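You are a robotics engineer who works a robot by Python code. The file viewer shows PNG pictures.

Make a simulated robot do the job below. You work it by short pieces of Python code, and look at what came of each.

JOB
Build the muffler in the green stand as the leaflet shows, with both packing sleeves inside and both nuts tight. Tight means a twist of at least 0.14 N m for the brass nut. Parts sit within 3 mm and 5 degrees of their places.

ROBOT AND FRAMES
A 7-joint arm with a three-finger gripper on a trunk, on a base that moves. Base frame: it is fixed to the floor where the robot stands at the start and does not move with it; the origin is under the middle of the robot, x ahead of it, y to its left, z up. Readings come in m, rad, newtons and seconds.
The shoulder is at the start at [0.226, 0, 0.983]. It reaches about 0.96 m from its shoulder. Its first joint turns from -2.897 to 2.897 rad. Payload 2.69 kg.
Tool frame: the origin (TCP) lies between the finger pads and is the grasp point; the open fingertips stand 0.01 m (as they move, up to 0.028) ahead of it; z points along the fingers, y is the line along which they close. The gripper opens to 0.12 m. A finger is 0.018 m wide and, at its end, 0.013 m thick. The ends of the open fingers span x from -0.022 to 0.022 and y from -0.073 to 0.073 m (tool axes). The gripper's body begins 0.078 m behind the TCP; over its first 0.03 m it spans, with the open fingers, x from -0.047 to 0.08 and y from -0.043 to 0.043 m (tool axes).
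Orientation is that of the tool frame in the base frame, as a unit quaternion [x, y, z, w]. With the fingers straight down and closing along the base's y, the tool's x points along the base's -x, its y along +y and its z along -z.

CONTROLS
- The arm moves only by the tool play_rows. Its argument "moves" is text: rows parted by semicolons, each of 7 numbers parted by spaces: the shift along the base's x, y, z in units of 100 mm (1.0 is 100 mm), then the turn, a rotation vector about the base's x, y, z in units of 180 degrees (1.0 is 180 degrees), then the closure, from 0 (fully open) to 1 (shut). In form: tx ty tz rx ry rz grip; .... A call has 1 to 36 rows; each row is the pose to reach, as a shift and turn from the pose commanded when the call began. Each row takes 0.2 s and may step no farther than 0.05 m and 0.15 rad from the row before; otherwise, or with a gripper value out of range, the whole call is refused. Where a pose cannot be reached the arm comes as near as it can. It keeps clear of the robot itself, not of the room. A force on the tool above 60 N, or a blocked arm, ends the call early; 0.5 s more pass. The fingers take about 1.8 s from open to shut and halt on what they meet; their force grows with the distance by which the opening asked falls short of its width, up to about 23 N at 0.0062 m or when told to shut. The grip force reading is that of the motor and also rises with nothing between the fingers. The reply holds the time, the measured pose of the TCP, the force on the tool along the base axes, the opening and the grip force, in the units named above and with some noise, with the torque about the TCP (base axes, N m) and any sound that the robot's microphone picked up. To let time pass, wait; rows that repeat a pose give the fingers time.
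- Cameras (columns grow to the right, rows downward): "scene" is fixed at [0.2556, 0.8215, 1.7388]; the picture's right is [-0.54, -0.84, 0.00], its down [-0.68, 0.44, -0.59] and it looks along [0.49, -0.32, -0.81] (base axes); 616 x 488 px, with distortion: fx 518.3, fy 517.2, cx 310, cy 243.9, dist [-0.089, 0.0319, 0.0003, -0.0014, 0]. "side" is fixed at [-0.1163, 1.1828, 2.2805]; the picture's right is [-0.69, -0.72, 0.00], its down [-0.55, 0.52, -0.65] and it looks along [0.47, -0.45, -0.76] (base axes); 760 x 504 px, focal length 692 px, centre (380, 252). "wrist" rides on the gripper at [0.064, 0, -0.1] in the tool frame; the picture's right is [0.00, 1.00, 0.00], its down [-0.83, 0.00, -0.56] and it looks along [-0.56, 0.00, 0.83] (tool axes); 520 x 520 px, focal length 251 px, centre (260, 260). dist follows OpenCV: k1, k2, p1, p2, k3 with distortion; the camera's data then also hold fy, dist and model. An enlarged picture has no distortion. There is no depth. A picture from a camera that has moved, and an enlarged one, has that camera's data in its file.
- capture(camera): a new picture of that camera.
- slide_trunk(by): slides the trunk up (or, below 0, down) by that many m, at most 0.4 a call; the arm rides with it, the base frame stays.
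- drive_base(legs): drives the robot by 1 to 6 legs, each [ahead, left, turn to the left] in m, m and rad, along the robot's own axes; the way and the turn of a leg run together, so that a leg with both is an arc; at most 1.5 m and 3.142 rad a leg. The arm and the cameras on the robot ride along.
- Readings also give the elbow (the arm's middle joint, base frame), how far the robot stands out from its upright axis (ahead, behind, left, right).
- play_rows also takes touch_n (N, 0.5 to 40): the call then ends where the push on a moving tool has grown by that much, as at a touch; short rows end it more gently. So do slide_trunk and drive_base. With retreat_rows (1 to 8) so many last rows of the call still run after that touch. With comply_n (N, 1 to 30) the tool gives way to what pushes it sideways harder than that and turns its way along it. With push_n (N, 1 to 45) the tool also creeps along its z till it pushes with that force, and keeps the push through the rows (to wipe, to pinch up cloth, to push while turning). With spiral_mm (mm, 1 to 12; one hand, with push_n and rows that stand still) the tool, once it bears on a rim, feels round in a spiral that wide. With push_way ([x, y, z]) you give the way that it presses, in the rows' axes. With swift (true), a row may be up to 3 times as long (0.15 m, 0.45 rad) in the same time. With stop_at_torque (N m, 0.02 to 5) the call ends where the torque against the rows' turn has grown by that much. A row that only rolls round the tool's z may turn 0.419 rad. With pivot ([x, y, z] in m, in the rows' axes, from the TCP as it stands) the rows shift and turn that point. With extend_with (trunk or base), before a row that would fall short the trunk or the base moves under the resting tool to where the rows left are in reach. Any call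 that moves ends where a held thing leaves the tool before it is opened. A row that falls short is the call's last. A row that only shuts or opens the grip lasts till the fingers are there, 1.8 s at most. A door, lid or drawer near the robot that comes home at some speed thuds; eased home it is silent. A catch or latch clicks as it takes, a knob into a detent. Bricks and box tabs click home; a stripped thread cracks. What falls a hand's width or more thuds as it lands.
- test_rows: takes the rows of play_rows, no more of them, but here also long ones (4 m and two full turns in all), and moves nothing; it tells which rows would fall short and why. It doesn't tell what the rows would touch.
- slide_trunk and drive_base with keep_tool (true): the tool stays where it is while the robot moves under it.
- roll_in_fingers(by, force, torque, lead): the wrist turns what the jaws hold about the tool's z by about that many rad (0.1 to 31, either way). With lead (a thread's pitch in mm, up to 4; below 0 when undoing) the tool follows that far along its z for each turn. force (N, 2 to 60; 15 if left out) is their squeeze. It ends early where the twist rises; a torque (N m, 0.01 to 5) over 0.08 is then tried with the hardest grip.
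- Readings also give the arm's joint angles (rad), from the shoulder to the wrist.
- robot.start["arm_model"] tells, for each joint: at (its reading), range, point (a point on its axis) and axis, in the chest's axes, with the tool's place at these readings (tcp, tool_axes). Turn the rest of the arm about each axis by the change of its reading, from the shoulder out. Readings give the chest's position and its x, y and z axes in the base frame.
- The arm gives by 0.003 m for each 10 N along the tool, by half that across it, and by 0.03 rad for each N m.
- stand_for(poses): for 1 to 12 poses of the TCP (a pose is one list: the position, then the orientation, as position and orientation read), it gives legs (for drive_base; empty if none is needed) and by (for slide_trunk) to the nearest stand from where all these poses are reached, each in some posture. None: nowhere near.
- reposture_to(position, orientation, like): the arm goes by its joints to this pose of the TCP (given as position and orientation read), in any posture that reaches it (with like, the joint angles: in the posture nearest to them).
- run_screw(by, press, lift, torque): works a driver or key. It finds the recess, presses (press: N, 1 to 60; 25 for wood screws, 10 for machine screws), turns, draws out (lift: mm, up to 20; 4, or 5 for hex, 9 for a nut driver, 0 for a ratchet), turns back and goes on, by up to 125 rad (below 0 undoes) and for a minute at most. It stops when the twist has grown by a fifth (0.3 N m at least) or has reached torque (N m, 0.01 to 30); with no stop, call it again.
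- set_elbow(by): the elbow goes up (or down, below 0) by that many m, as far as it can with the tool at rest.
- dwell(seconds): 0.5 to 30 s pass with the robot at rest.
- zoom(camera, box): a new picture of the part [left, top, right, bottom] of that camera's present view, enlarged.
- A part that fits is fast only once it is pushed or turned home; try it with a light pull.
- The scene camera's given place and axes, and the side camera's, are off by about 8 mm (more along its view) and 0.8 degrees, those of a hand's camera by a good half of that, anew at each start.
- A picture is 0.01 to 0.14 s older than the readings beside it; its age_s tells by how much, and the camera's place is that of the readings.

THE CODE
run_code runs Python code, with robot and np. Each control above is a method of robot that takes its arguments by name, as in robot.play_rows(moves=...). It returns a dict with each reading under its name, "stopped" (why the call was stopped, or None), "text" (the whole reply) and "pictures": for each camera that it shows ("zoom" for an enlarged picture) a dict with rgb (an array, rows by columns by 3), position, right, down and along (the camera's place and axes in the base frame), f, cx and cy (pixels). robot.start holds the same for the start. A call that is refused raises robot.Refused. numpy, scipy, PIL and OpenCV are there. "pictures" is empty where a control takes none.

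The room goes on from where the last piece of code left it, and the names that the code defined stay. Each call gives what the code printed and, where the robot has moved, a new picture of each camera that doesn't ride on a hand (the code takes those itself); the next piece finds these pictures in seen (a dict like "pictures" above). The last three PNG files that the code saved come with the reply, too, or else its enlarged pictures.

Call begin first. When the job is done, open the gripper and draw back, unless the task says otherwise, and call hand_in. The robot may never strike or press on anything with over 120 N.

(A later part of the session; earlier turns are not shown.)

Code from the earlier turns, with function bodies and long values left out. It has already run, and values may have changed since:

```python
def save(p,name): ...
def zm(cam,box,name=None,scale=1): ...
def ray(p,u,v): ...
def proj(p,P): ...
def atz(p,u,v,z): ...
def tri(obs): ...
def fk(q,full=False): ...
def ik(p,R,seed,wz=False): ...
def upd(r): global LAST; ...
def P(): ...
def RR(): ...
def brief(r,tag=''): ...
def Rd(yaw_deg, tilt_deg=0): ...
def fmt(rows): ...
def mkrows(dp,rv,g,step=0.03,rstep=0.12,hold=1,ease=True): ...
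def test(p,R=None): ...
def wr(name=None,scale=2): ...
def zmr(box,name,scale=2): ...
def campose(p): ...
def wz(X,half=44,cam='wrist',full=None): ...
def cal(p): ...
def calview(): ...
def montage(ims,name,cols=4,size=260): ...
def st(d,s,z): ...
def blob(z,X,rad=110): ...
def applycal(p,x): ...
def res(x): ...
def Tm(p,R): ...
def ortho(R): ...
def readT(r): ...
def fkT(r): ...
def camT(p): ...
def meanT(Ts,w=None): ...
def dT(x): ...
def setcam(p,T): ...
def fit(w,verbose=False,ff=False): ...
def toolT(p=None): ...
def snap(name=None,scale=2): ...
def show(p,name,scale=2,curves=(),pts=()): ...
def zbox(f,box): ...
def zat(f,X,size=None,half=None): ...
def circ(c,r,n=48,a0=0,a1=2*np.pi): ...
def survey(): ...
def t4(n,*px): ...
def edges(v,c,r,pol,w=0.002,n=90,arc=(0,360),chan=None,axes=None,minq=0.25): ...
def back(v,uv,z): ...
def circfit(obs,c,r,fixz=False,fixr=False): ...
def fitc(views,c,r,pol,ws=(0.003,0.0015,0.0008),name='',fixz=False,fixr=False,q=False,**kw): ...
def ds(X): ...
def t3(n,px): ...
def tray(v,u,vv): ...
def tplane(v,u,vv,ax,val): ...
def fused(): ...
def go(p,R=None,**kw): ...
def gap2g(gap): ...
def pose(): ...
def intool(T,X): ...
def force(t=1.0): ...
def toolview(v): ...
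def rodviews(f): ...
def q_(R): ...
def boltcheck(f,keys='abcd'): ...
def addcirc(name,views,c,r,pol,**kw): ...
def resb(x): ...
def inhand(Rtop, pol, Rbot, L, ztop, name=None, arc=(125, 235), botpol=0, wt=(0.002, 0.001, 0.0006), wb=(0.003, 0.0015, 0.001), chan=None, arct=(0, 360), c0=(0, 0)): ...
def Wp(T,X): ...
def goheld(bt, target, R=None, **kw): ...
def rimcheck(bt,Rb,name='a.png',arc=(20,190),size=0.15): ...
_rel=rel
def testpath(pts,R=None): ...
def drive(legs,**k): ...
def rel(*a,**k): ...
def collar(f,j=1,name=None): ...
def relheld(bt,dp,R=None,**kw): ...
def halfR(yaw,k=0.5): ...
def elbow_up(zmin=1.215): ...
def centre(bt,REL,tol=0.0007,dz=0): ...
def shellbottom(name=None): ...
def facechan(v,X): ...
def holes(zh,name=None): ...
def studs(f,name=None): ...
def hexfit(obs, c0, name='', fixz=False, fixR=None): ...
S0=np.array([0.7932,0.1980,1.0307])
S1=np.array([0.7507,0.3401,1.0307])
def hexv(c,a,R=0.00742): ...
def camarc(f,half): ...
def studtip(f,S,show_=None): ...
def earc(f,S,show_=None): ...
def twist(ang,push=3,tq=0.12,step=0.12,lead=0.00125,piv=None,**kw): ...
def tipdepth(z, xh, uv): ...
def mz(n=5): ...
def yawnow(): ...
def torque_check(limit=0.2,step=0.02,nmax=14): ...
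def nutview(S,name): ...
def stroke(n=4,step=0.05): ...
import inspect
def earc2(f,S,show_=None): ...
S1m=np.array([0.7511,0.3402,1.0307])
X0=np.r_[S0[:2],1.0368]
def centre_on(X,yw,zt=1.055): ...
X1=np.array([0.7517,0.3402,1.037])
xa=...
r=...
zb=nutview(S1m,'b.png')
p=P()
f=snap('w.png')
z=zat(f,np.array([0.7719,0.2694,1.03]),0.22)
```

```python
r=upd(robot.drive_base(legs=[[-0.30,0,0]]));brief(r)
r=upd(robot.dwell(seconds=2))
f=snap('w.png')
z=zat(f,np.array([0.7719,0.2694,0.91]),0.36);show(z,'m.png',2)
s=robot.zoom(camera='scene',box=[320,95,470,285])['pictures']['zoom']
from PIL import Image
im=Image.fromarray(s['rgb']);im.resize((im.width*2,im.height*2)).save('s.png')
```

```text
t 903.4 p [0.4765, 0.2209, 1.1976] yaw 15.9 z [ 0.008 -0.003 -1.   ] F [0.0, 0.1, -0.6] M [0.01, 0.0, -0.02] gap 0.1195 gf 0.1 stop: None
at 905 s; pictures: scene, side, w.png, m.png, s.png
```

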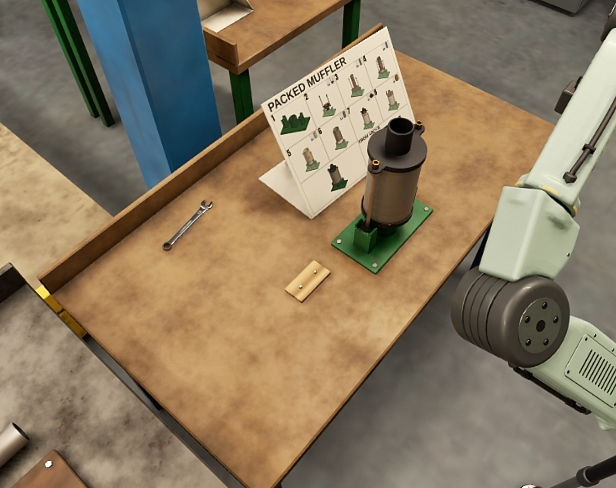

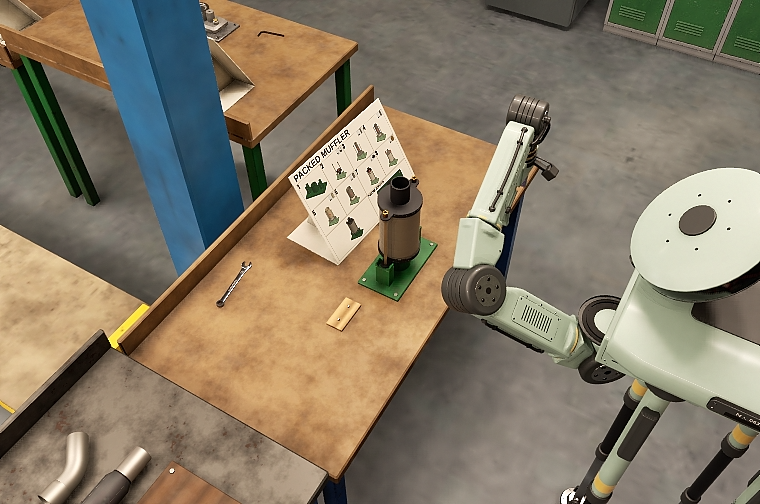

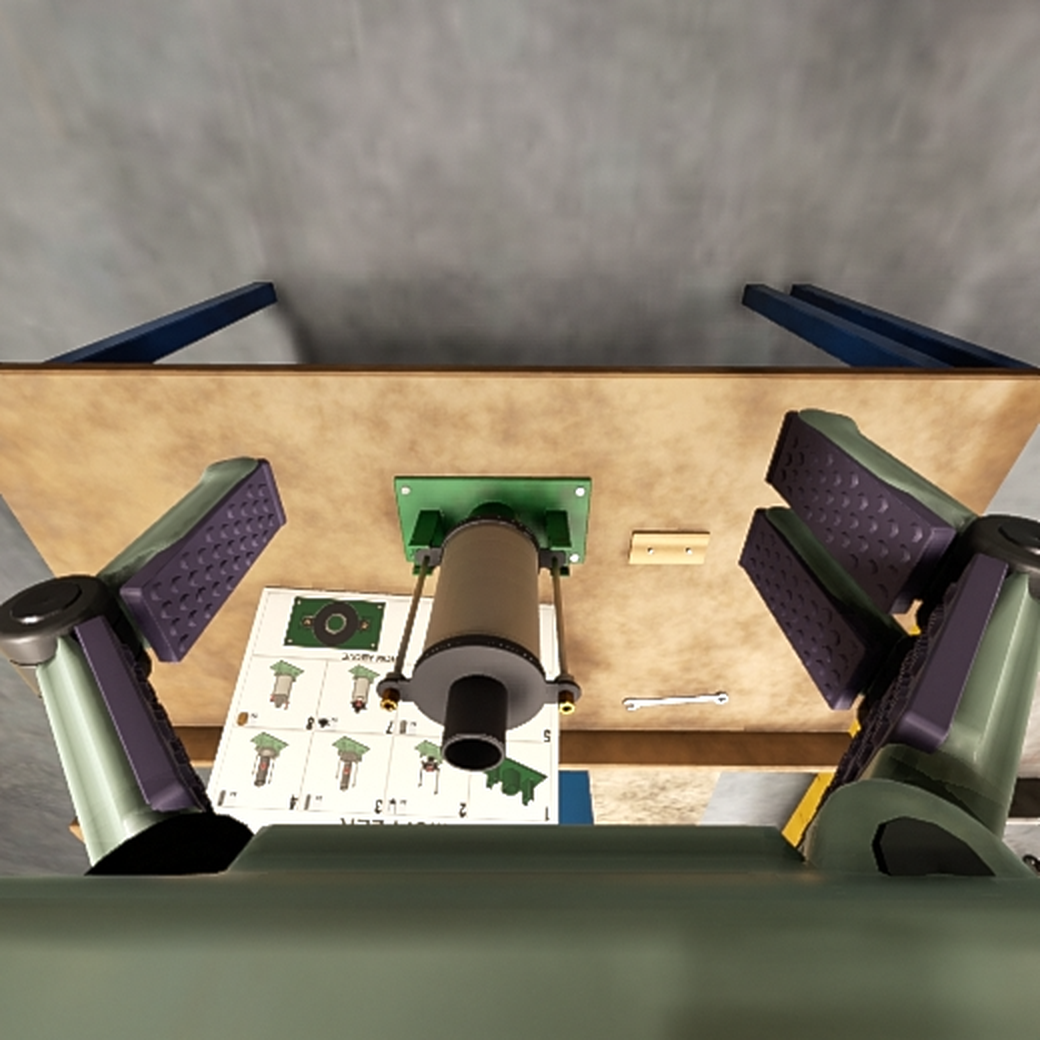

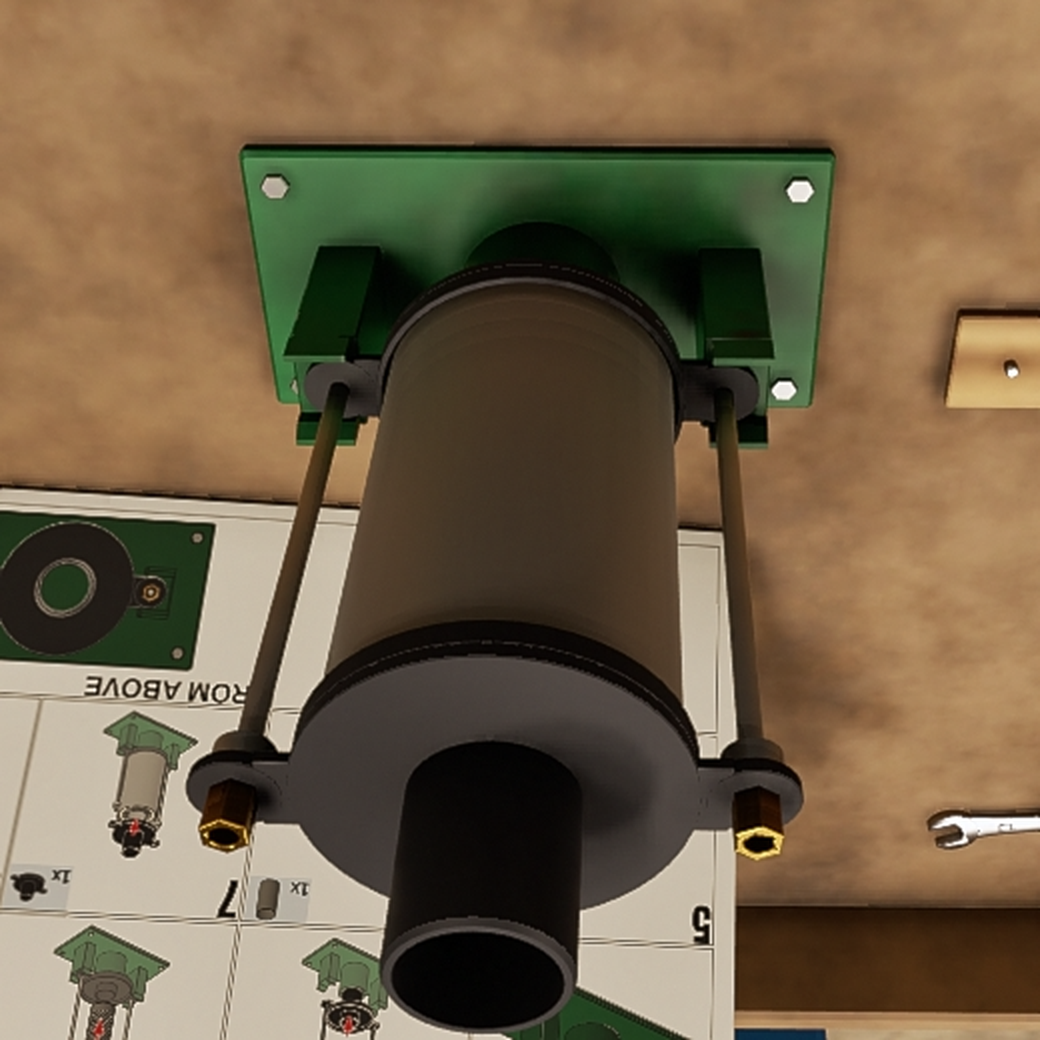

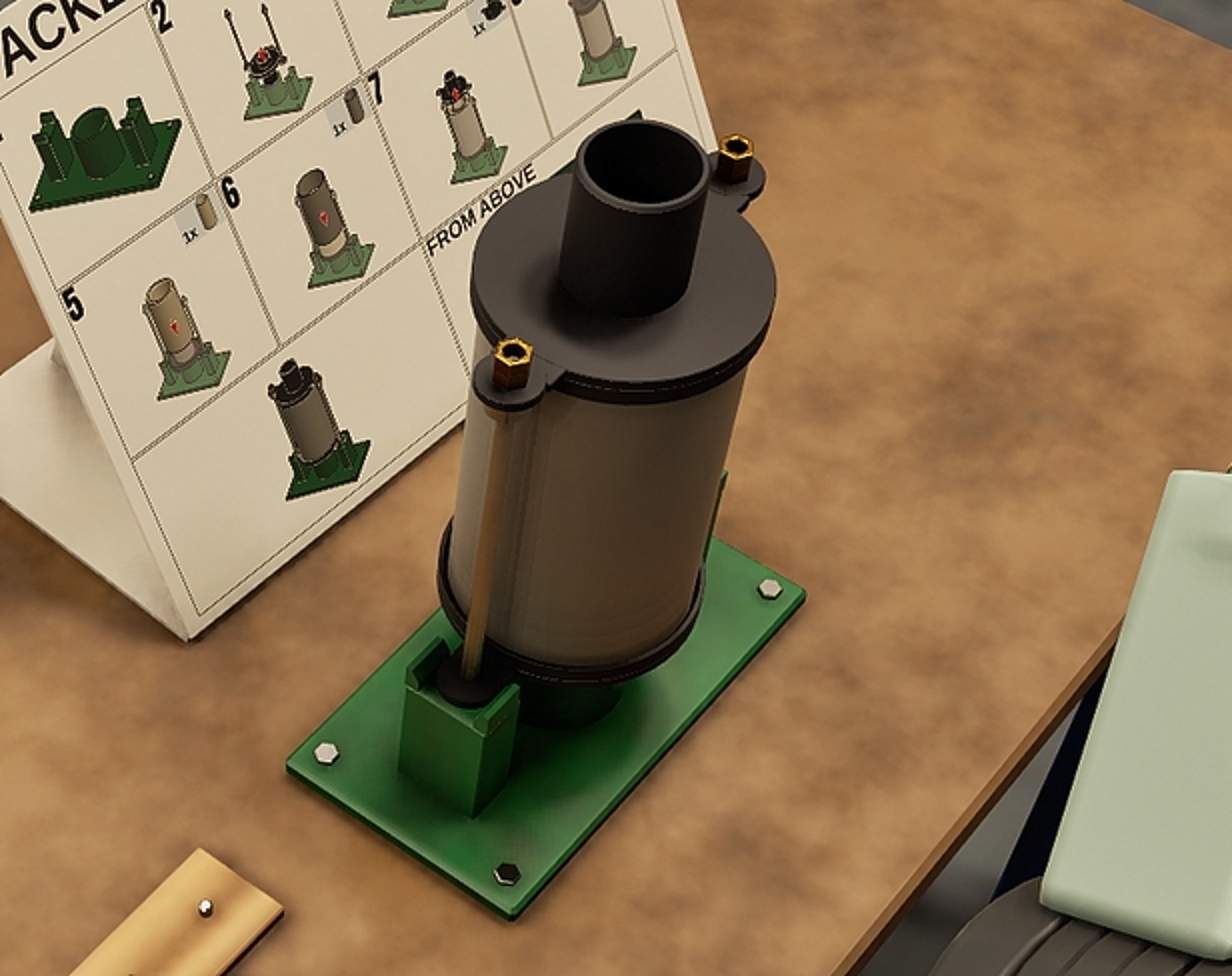

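Request:
hand_in()

```text
Handed in.
```

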